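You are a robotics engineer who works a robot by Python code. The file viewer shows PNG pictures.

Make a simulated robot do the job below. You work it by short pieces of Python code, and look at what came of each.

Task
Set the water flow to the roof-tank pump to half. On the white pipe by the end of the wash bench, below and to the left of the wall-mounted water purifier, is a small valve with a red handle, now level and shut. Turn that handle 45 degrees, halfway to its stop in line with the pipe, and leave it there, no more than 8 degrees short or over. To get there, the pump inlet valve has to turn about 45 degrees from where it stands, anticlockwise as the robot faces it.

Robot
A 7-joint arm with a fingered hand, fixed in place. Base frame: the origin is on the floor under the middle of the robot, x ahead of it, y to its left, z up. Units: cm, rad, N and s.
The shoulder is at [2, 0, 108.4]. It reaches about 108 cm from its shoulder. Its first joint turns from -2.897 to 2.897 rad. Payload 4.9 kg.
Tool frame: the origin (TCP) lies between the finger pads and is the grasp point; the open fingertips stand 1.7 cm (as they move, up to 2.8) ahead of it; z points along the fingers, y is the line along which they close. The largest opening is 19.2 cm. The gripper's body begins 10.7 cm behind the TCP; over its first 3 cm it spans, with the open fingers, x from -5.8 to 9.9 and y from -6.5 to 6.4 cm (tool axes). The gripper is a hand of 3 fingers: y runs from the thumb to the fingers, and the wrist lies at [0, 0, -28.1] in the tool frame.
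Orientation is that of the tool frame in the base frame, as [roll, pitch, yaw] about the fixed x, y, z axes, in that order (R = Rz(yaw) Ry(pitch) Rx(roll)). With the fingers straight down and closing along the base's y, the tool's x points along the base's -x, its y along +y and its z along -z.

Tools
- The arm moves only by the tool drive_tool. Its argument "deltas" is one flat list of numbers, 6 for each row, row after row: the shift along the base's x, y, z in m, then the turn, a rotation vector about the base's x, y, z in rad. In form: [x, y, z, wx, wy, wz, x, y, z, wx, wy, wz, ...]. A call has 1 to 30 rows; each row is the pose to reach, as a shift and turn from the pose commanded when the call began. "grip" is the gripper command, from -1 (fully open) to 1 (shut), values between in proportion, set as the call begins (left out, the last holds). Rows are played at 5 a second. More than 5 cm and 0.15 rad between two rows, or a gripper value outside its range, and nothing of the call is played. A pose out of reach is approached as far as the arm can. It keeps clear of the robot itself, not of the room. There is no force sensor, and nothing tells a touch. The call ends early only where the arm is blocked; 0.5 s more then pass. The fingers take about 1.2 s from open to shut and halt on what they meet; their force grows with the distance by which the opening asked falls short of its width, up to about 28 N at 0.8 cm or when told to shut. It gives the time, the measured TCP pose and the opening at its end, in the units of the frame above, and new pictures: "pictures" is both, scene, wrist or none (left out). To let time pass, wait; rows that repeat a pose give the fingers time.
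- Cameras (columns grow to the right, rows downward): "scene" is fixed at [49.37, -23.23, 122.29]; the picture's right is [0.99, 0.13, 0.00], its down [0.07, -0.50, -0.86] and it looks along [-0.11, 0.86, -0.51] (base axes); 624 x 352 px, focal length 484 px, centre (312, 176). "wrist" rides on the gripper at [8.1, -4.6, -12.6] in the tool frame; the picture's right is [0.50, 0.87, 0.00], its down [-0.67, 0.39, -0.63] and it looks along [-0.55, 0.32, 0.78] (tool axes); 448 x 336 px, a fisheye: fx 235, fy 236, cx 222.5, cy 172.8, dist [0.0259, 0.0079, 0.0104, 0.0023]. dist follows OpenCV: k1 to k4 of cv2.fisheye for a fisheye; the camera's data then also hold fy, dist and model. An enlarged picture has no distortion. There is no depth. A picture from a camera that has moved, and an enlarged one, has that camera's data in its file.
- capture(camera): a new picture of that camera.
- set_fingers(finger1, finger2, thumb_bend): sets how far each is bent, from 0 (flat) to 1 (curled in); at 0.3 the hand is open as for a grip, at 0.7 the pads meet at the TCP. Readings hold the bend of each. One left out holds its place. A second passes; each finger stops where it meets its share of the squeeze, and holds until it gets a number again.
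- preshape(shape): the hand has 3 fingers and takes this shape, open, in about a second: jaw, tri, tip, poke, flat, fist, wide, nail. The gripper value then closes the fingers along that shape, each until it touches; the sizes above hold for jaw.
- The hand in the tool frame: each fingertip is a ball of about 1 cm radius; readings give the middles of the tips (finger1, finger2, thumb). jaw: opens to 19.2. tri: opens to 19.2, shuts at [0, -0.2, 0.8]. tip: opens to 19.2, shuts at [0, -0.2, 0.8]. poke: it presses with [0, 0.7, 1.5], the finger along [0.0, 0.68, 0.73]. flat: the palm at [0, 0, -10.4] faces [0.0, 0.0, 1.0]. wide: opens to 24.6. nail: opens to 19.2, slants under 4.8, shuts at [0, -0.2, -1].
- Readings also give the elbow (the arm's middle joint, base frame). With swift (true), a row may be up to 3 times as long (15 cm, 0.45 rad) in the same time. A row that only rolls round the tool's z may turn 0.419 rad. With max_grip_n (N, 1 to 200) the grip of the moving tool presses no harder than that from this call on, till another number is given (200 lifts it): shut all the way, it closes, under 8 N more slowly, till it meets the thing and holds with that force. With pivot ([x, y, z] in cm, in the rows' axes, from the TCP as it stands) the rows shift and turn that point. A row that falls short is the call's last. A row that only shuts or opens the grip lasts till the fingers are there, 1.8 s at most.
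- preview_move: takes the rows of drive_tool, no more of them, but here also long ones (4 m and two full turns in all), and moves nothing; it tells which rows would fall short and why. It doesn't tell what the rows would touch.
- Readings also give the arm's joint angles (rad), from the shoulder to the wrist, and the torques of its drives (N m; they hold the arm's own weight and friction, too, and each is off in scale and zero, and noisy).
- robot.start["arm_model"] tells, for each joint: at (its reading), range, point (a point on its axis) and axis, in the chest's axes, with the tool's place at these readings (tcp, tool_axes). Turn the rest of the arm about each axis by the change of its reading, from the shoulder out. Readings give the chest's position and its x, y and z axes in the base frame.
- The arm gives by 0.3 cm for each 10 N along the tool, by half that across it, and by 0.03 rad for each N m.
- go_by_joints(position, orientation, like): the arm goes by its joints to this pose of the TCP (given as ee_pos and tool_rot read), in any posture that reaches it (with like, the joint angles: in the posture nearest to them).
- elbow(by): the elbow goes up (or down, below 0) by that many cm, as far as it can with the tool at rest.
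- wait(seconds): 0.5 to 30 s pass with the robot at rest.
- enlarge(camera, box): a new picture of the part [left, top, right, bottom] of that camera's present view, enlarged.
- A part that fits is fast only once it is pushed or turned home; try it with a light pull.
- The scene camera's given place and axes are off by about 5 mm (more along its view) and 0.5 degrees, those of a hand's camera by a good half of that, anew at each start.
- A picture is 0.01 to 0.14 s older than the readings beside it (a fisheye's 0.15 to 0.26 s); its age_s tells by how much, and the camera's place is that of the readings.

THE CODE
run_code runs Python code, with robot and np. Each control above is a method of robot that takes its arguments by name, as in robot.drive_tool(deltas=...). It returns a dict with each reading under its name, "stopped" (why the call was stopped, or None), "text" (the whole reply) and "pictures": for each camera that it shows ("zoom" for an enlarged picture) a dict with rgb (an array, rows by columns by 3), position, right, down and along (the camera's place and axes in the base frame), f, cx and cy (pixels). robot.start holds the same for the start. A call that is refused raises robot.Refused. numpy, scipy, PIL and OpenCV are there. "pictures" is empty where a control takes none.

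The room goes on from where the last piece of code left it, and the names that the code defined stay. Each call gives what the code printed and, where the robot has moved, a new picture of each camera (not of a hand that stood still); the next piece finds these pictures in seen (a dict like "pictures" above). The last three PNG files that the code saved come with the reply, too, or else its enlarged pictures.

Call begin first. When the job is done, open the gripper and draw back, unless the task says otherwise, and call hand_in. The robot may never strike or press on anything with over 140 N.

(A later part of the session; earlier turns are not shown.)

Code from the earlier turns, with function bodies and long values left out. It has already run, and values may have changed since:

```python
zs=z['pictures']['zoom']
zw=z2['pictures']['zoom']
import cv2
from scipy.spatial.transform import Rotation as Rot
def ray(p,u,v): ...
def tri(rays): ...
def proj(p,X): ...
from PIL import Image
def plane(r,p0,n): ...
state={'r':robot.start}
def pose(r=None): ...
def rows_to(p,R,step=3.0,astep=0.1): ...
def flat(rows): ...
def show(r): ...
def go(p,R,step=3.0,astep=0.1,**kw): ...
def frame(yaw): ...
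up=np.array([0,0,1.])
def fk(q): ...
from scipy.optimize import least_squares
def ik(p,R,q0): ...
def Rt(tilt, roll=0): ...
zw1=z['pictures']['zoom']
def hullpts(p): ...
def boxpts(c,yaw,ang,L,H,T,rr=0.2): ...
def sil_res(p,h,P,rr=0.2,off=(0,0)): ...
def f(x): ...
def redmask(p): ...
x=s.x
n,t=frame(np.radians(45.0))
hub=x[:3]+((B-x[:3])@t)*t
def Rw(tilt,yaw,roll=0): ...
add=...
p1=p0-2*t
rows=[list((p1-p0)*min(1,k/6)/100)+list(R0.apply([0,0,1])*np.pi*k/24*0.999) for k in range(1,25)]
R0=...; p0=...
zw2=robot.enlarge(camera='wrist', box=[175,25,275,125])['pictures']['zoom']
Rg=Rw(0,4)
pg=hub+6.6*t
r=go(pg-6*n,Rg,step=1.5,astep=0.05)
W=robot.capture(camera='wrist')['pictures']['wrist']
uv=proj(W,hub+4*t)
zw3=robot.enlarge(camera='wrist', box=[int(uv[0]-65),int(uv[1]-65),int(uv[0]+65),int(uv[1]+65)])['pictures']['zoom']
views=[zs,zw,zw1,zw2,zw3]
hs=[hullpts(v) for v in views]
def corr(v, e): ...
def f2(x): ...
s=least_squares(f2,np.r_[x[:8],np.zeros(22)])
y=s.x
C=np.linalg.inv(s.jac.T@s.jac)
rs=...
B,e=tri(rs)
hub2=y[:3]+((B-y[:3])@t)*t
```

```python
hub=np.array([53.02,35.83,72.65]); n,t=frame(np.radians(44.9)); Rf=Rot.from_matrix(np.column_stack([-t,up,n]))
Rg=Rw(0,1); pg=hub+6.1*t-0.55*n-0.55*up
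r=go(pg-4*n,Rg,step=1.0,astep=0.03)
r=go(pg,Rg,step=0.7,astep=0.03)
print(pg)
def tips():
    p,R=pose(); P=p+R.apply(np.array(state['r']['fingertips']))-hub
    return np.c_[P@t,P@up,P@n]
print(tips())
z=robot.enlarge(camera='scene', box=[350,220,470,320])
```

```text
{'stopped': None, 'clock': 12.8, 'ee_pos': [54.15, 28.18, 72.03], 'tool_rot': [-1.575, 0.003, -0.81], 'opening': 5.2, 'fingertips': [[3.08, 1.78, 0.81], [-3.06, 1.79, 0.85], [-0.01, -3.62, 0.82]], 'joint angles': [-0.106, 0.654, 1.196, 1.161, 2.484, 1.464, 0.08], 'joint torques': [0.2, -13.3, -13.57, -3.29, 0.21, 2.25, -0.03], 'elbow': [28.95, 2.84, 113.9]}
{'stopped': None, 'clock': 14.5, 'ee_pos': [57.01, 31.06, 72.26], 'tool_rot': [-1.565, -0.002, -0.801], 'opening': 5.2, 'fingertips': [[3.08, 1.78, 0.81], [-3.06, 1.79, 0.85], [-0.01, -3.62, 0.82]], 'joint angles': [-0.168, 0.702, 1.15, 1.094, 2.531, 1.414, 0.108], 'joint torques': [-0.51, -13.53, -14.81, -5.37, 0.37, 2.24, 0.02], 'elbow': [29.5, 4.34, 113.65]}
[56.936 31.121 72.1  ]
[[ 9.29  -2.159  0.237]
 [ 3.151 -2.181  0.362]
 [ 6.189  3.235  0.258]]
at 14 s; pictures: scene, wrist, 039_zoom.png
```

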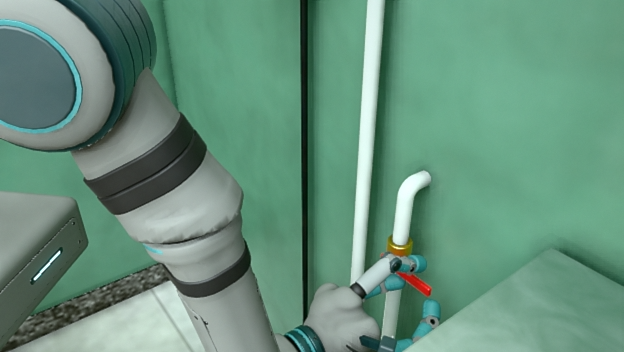

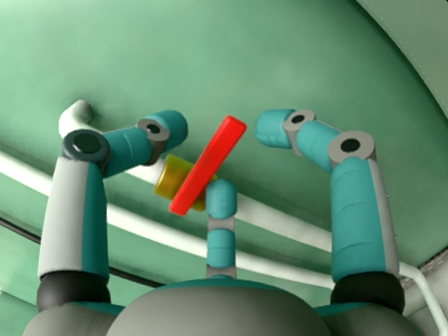

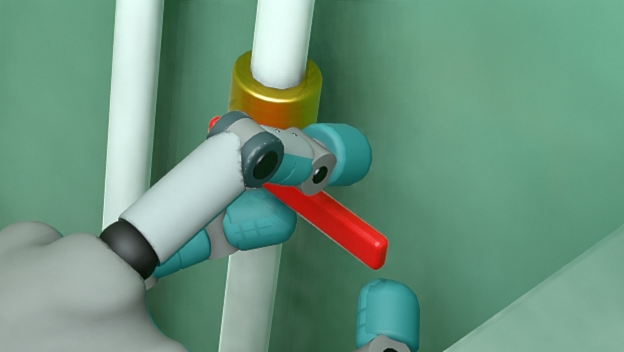

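```python
r=robot.drive_tool(deltas=[0,0,-0.0015,0,0,0]*2); state['r']=r
r=robot.drive_tool(deltas=[0,0,0,0,0,0]*6,grip=1,max_grip_n=18); state['r']=r; show(r); print(tips())
z=robot.enlarge(camera='scene', box=[350,220,470,320])
z=robot.enlarge(camera='wrist', box=[140,90,290,240])
```

```text
{'stopped': None, 'clock': 17.7, 'ee_pos': [57.1, 31.16, 71.95], 'tool_rot': [-1.567, -0.004, -0.801], 'opening': 2.01, 'fingertips': [[0.43, 0.89, 0.56], [-1.0, 0.88, 0.35], [-0.04, -2.1, 0.66]], 'joint angles': [-0.169, 0.712, 1.148, 1.084, 2.532, 1.412, 0.108], 'joint torques': [-1.1, -14.53, -14.81, -5.11, -0.1, 4.1, -0.02], 'elbow': [29.6, 4.67, 112.91]}
[[ 6.629 -1.586  0.151]
 [ 5.196 -1.583 -0.039]
 [ 6.149  1.402  0.246]]
at 18 s; pictures: scene, wrist, 043_zoom.png, 044_zoom.png
```

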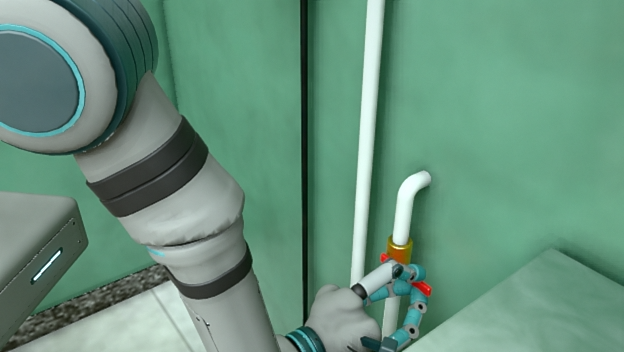

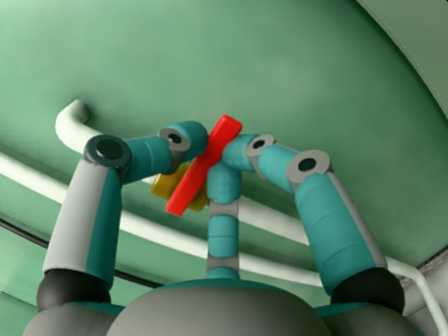

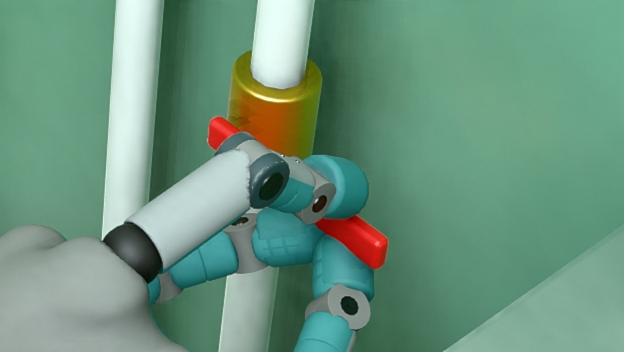

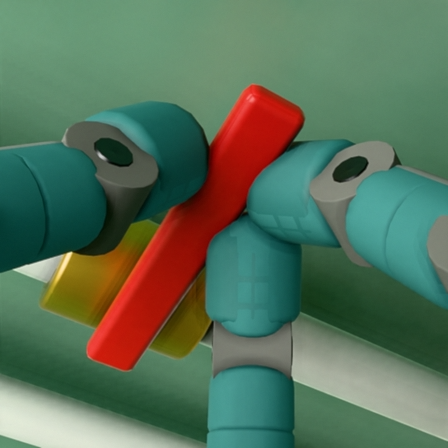

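```python
def turn(deg,stepdeg=2.0):
    p,R=pose(); N=int(np.ceil(abs(deg)/stepdeg))
    rows=[[0,0,0]+list(-n*np.radians(deg)*k/N) for k in range(1,N+1)]
    r=robot.drive_tool(deltas=flat(rows+[rows[-1]]),pivot=[float(a) for a in hub-p]); state['r']=r; show(r); T=tips(); print(T)
    m=(T[0]+T[1])/4+T[2]/2; print('pinch angle',np.degrees(np.arctan2(m[1],m[0])),'r',np.hypot(m[0],m[1]))
turn(20)
z=robot.enlarge(camera='scene', box=[350,210,470,310])
z=robot.enlarge(camera='wrist', box=[140,90,290,240])
```

```text
{'stopped': None, 'clock': 20.2, 'ee_pos': [57.05, 31.27, 74.12], 'tool_rot': [-1.563, -0.357, -0.806], 'opening': 1.97, 'fingertips': [[0.5, 0.78, 0.77], [-1.12, 0.81, 0.42], [-0.05, -2.02, 0.72]], 'joint angles': [-0.173, 0.621, 1.182, 1.126, 2.536, 1.403, -0.234], 'joint torques': [-1.21, -14.15, -14.78, -4.75, -0.29, 4.37, 0.05], 'elbow': [28.77, 4.7, 115.09]}
[[6.828 0.92  0.398]
 [5.315 0.323 0.077]
 [5.333 3.35  0.354]]
pinch angle 19.199222520264435 r 6.038437246985143
at 20 s; pictures: scene, wrist, 047_zoom.png, 048_zoom.png
```

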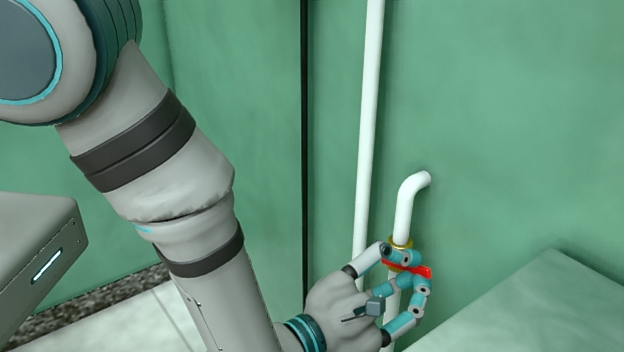

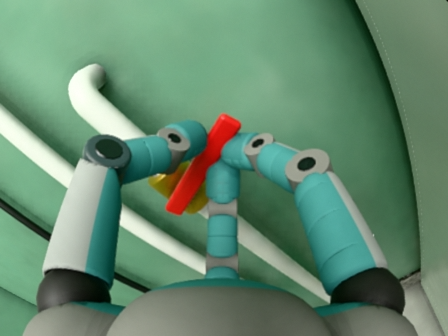

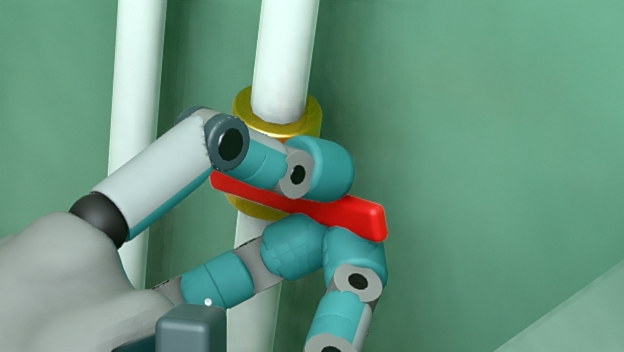

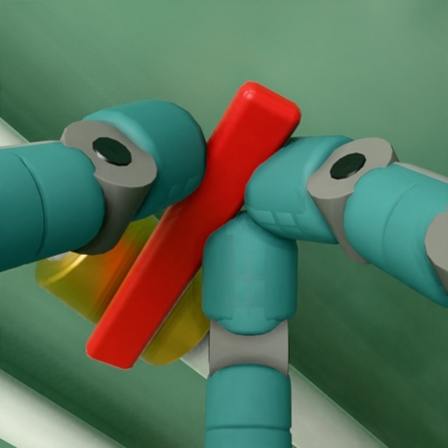

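```python
turn(25)
zsa=robot.enlarge(camera='scene', box=[350,200,470,300])['pictures']['zoom']
zwa=robot.enlarge(camera='wrist', box=[140,90,290,240])['pictures']['zoom']
def overlay(v,e,degs):
    w=corr(v,e); a=v['rgb'].copy()
    for d,col in degs:
        an=np.radians(d); c=hub+3.99*(t*np.cos(an)+up*np.sin(an))
        P=boxpts(c,np.radians(44.9),an,9.85,1.5,0.64,rr=0.05); uv=np.array([proj(w,q) for q in P])
        cv2.polylines(a,[cv2.convexHull((uv*16).astype(np.int32))],True,col,1,cv2.LINE_AA,4)
    return a
Image.fromarray(overlay(zsa,y[8:14],[(45,(0,0,255))])).resize((1248,704),Image.LANCZOS).save('o1.png')
Image.fromarray(overlay(zwa,y[14:20],[(45,(0,0,255))])).save('o2.png')
```

```text
{'stopped': None, 'clock': 23.4, 'ee_pos': [56.05, 32.1, 76.56], 'tool_rot': [-1.554, -0.788, -0.807], 'opening': 1.97, 'fingertips': [[0.43, 0.83, 0.59], [-1.17, 0.93, 0.38], [-0.05, -2.02, 0.72]], 'joint angles': [-0.192, 0.517, 1.223, 1.173, 2.546, 1.393, -0.66], 'joint torques': [0.56, -14.34, -16.57, -5.2, 0.1, 4.4, 0.02], 'elbow': [27.69, 4.83, 117.09]}
[[ 5.677  3.637  0.1  ]
 [ 4.618  2.429 -0.088]
 [ 3.319  5.308  0.229]]
pinch angle 44.56872963802342 r 5.942454430227459
at 23 s; pictures: scene, wrist, o1.png, o2.png
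```

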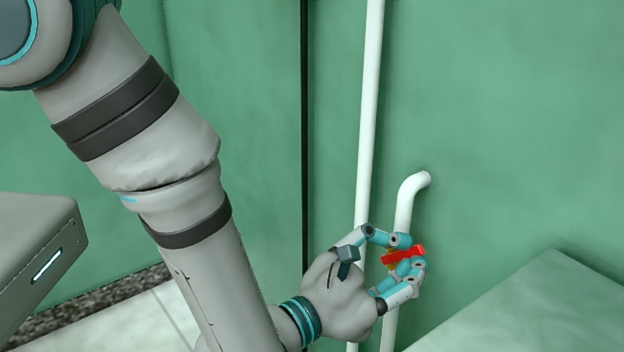

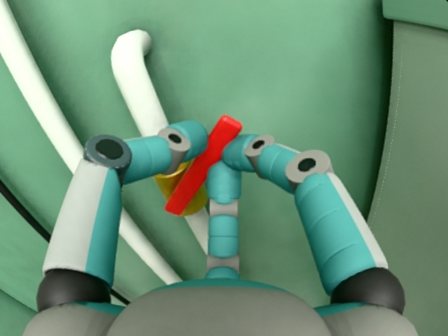

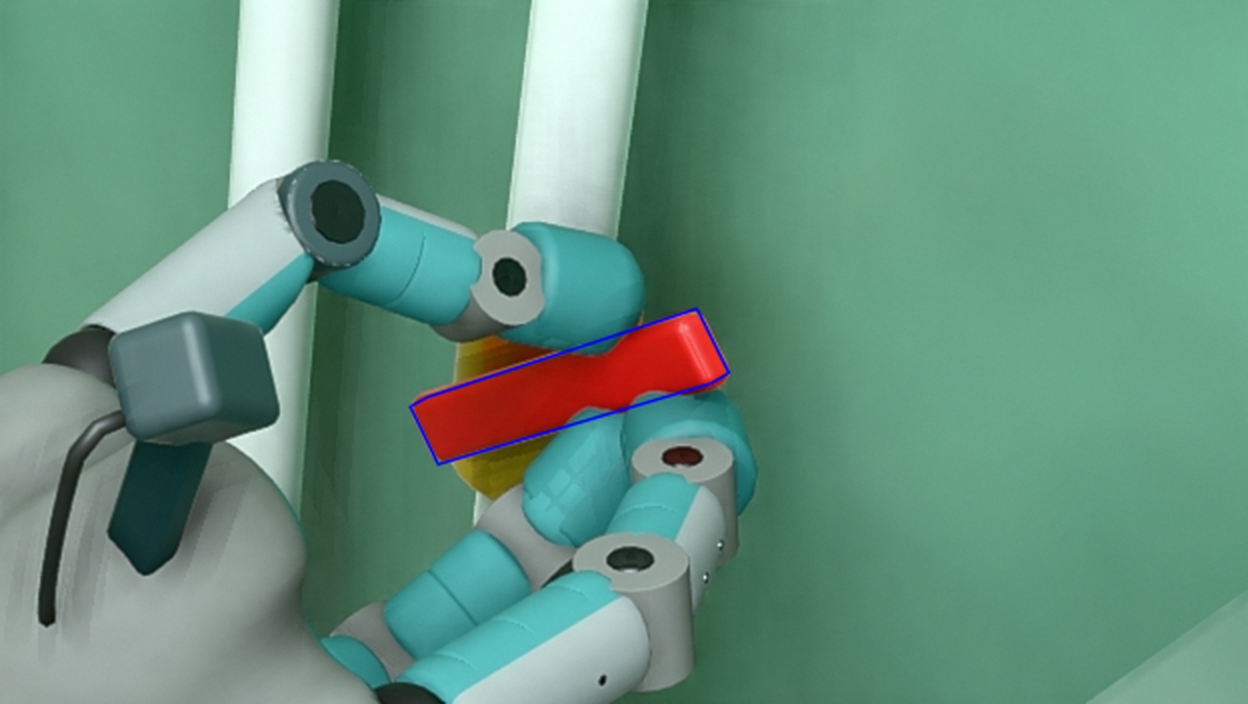

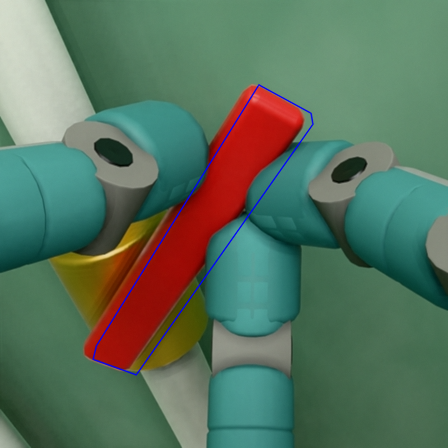

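```python
r=robot.drive_tool(deltas=[0,0,0,0,0,0]*5,grip=0.5); state['r']=r; show(r); print(tips())
p,R=pose()
r=go(p-7*n,R,step=1.0); print(tips())
```

```text
{'stopped': None, 'clock': 25.4, 'ee_pos': [56.01, 31.96, 76.59], 'tool_rot': [-1.554, -0.784, -0.805], 'opening': 4.81, 'fingertips': [[2.95, 1.71, 0.8], [-2.9, 1.7, 0.67], [0.01, -3.41, 0.82]], 'joint angles': [-0.19, 0.511, 1.223, 1.178, 2.545, 1.393, -0.658], 'joint torques': [-0.07, -13.23, -15.19, -5.16, 0.31, 2.37, 0.03], 'elbow': [27.83, 4.73, 117.31]}
[[8.153 4.822 0.156]
 [4.003 0.697 0.1  ]
 [2.456 6.371 0.192]]
{'stopped': None, 'clock': 27.4, 'ee_pos': [50.99, 27.12, 76.66], 'tool_rot': [-1.554, -0.784, -0.805], 'opening': 4.81, 'fingertips': [[2.95, 1.71, 0.8], [-2.9, 1.7, 0.67], [0.01, -3.41, 0.82]], 'joint angles': [-0.075, 0.431, 1.288, 1.302, 2.438, 1.491, -0.709], 'joint torques': [0.05, -11.2, -13.52, -3.55, 0.09, 2.5, 0.0], 'elbow': [26.85, 1.86, 118.08]}
[[ 8.038  4.892 -6.816]
 [ 3.888  0.767 -6.872]
 [ 2.341  6.441 -6.781]]
at 27 s; pictures: scene, wrist
```

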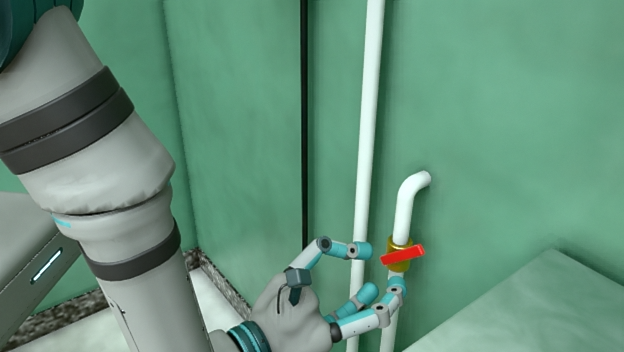

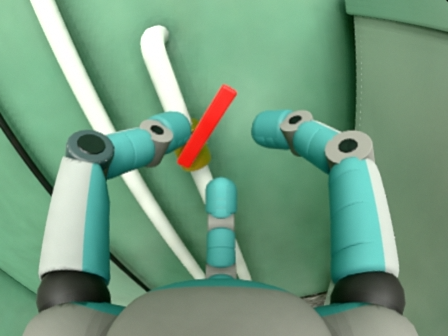

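```python
Rb=Rot.from_rotvec(-t*np.radians(22))*pose()[1]; pb=hub+2*t-19*n+10*up
pr=robot.preview_move(deltas=flat(rows_to(pb,Rb)))['text']; print(pr)
if 'every row' in pr:
    r=go(pb,Rb,step=1.5,astep=0.05)
    r=robot.drive_tool(deltas=[0]*6*5,grip=-1); state['r']=r; show(r); print(tips())
    robot.wait(seconds=3)
    zsf=robot.enlarge(camera='scene', box=[360,210,464,300])['pictures']['zoom']
    W=robot.capture(camera='wrist')['pictures']['wrist']; uv=proj(W,hub+2.8*t+2.8*up)
    zwf=robot.enlarge(camera='wrist', box=[int(uv[0]-50),int(uv[1]-50),int(uv[0]+50),int(uv[1]+50)])['pictures']['zoom']
    def meas(v,e):
        w=corr(v,e); h=hullpts(v)
        def g(q):
            c=hub+3.99*(t*np.cos(q[0])+up*np.sin(q[0])); dep=(c-v['position'])@v['along']
            return list(sil_res(w,h,boxpts(c,np.radians(44.9),q[0],*y[5:8]),off=q[1:]*v['f']/dep)/0.1)+list(q[1:]/0.3)
        s=least_squares(g,[0.6,0,0]); return round(np.degrees(s.x[0]),1),s.x[1:],round(np.std(s.fun),2)
    print('start',meas(zs,y[8:14]),meas(zw2,y[14:20]))
    print('final',meas(zsf,y[8:14]),meas(zwf,y[14:20]))
```

```text
every row is in reach
fingertips at the last pose, as now bent (base frame): [[44.1, 19.4, 83.2], [40.1, 21.2, 79.3], [40.5, 23.9, 84.5]]
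{'stopped': None, 'clock': 29.7, 'ee_pos': [40.95, 20.9, 82.55], 'tool_rot': [-2.08, -0.722, -0.443], 'opening': 4.81, 'fingertips': [[2.95, 1.71, 0.8], [-2.9, 1.7, 0.67], [0.01, -3.41, 0.82]], 'joint angles': [0.073, -0.168, 1.059, 2.061, 2.225, 1.075, -0.627], 'joint torques': [-0.72, -5.91, -13.39, -3.55, 0.18, 2.1, 0.03], 'elbow': [15.29, -1.31, 134.36]}
{'stopped': None, 'clock': 31.8, 'ee_pos': [40.96, 20.91, 82.55], 'tool_rot': [-2.08, -0.722, -0.443], 'opening': 19.16, 'fingertips': [[9.25, 5.26, 0.81], [-9.03, 5.34, 0.8], [-0.03, -10.67, 0.86]], 'joint angles': [0.073, -0.168, 1.059, 2.059, 2.225, 1.075, -0.627], 'joint torques': [-0.23, -5.96, -13.7, -3.78, 0.26, 2.21, 0.01], 'elbow': [15.29, -1.31, 134.36]}
[[ 12.32   12.27  -17.368]
 [ -0.538   0.14  -22.027]
 [ -5.509  16.557 -15.462]]
start (np.float64(-0.3), array([-0.003, -0.043]), np.float64(0.2)) (np.float64(-0.8), array([0.069, 0.008]), np.float64(0.16))
final (np.float64(44.2), array([ 0.011, -0.03 ]), np.float64(0.12)) (np.float64(44.9), array([-0.317, -0.147]), np.float64(0.17))
at 35 s; pictures: scene, wrist, 061_zoom.png, 063_zoom.png
```

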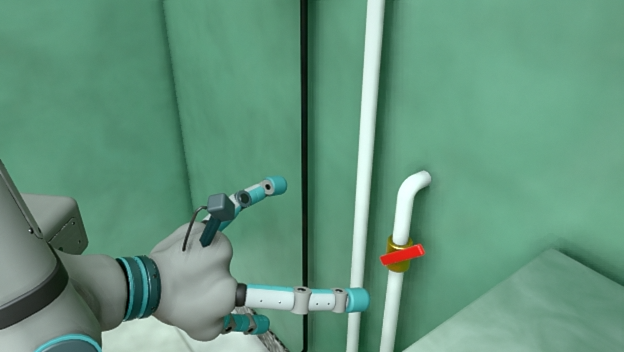

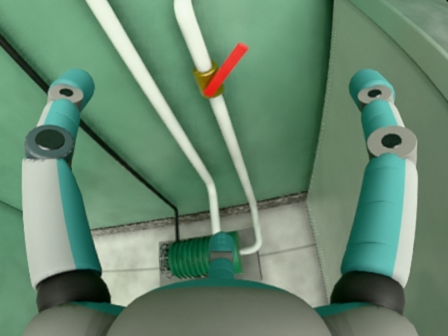

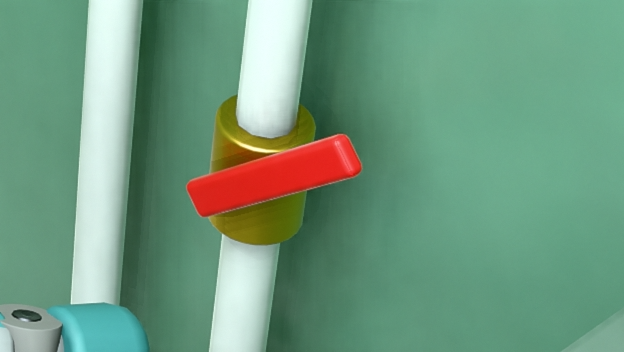

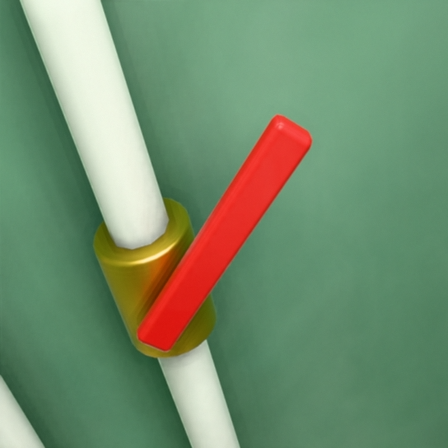

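Request:
hand_in()

```text
Handed in.
```

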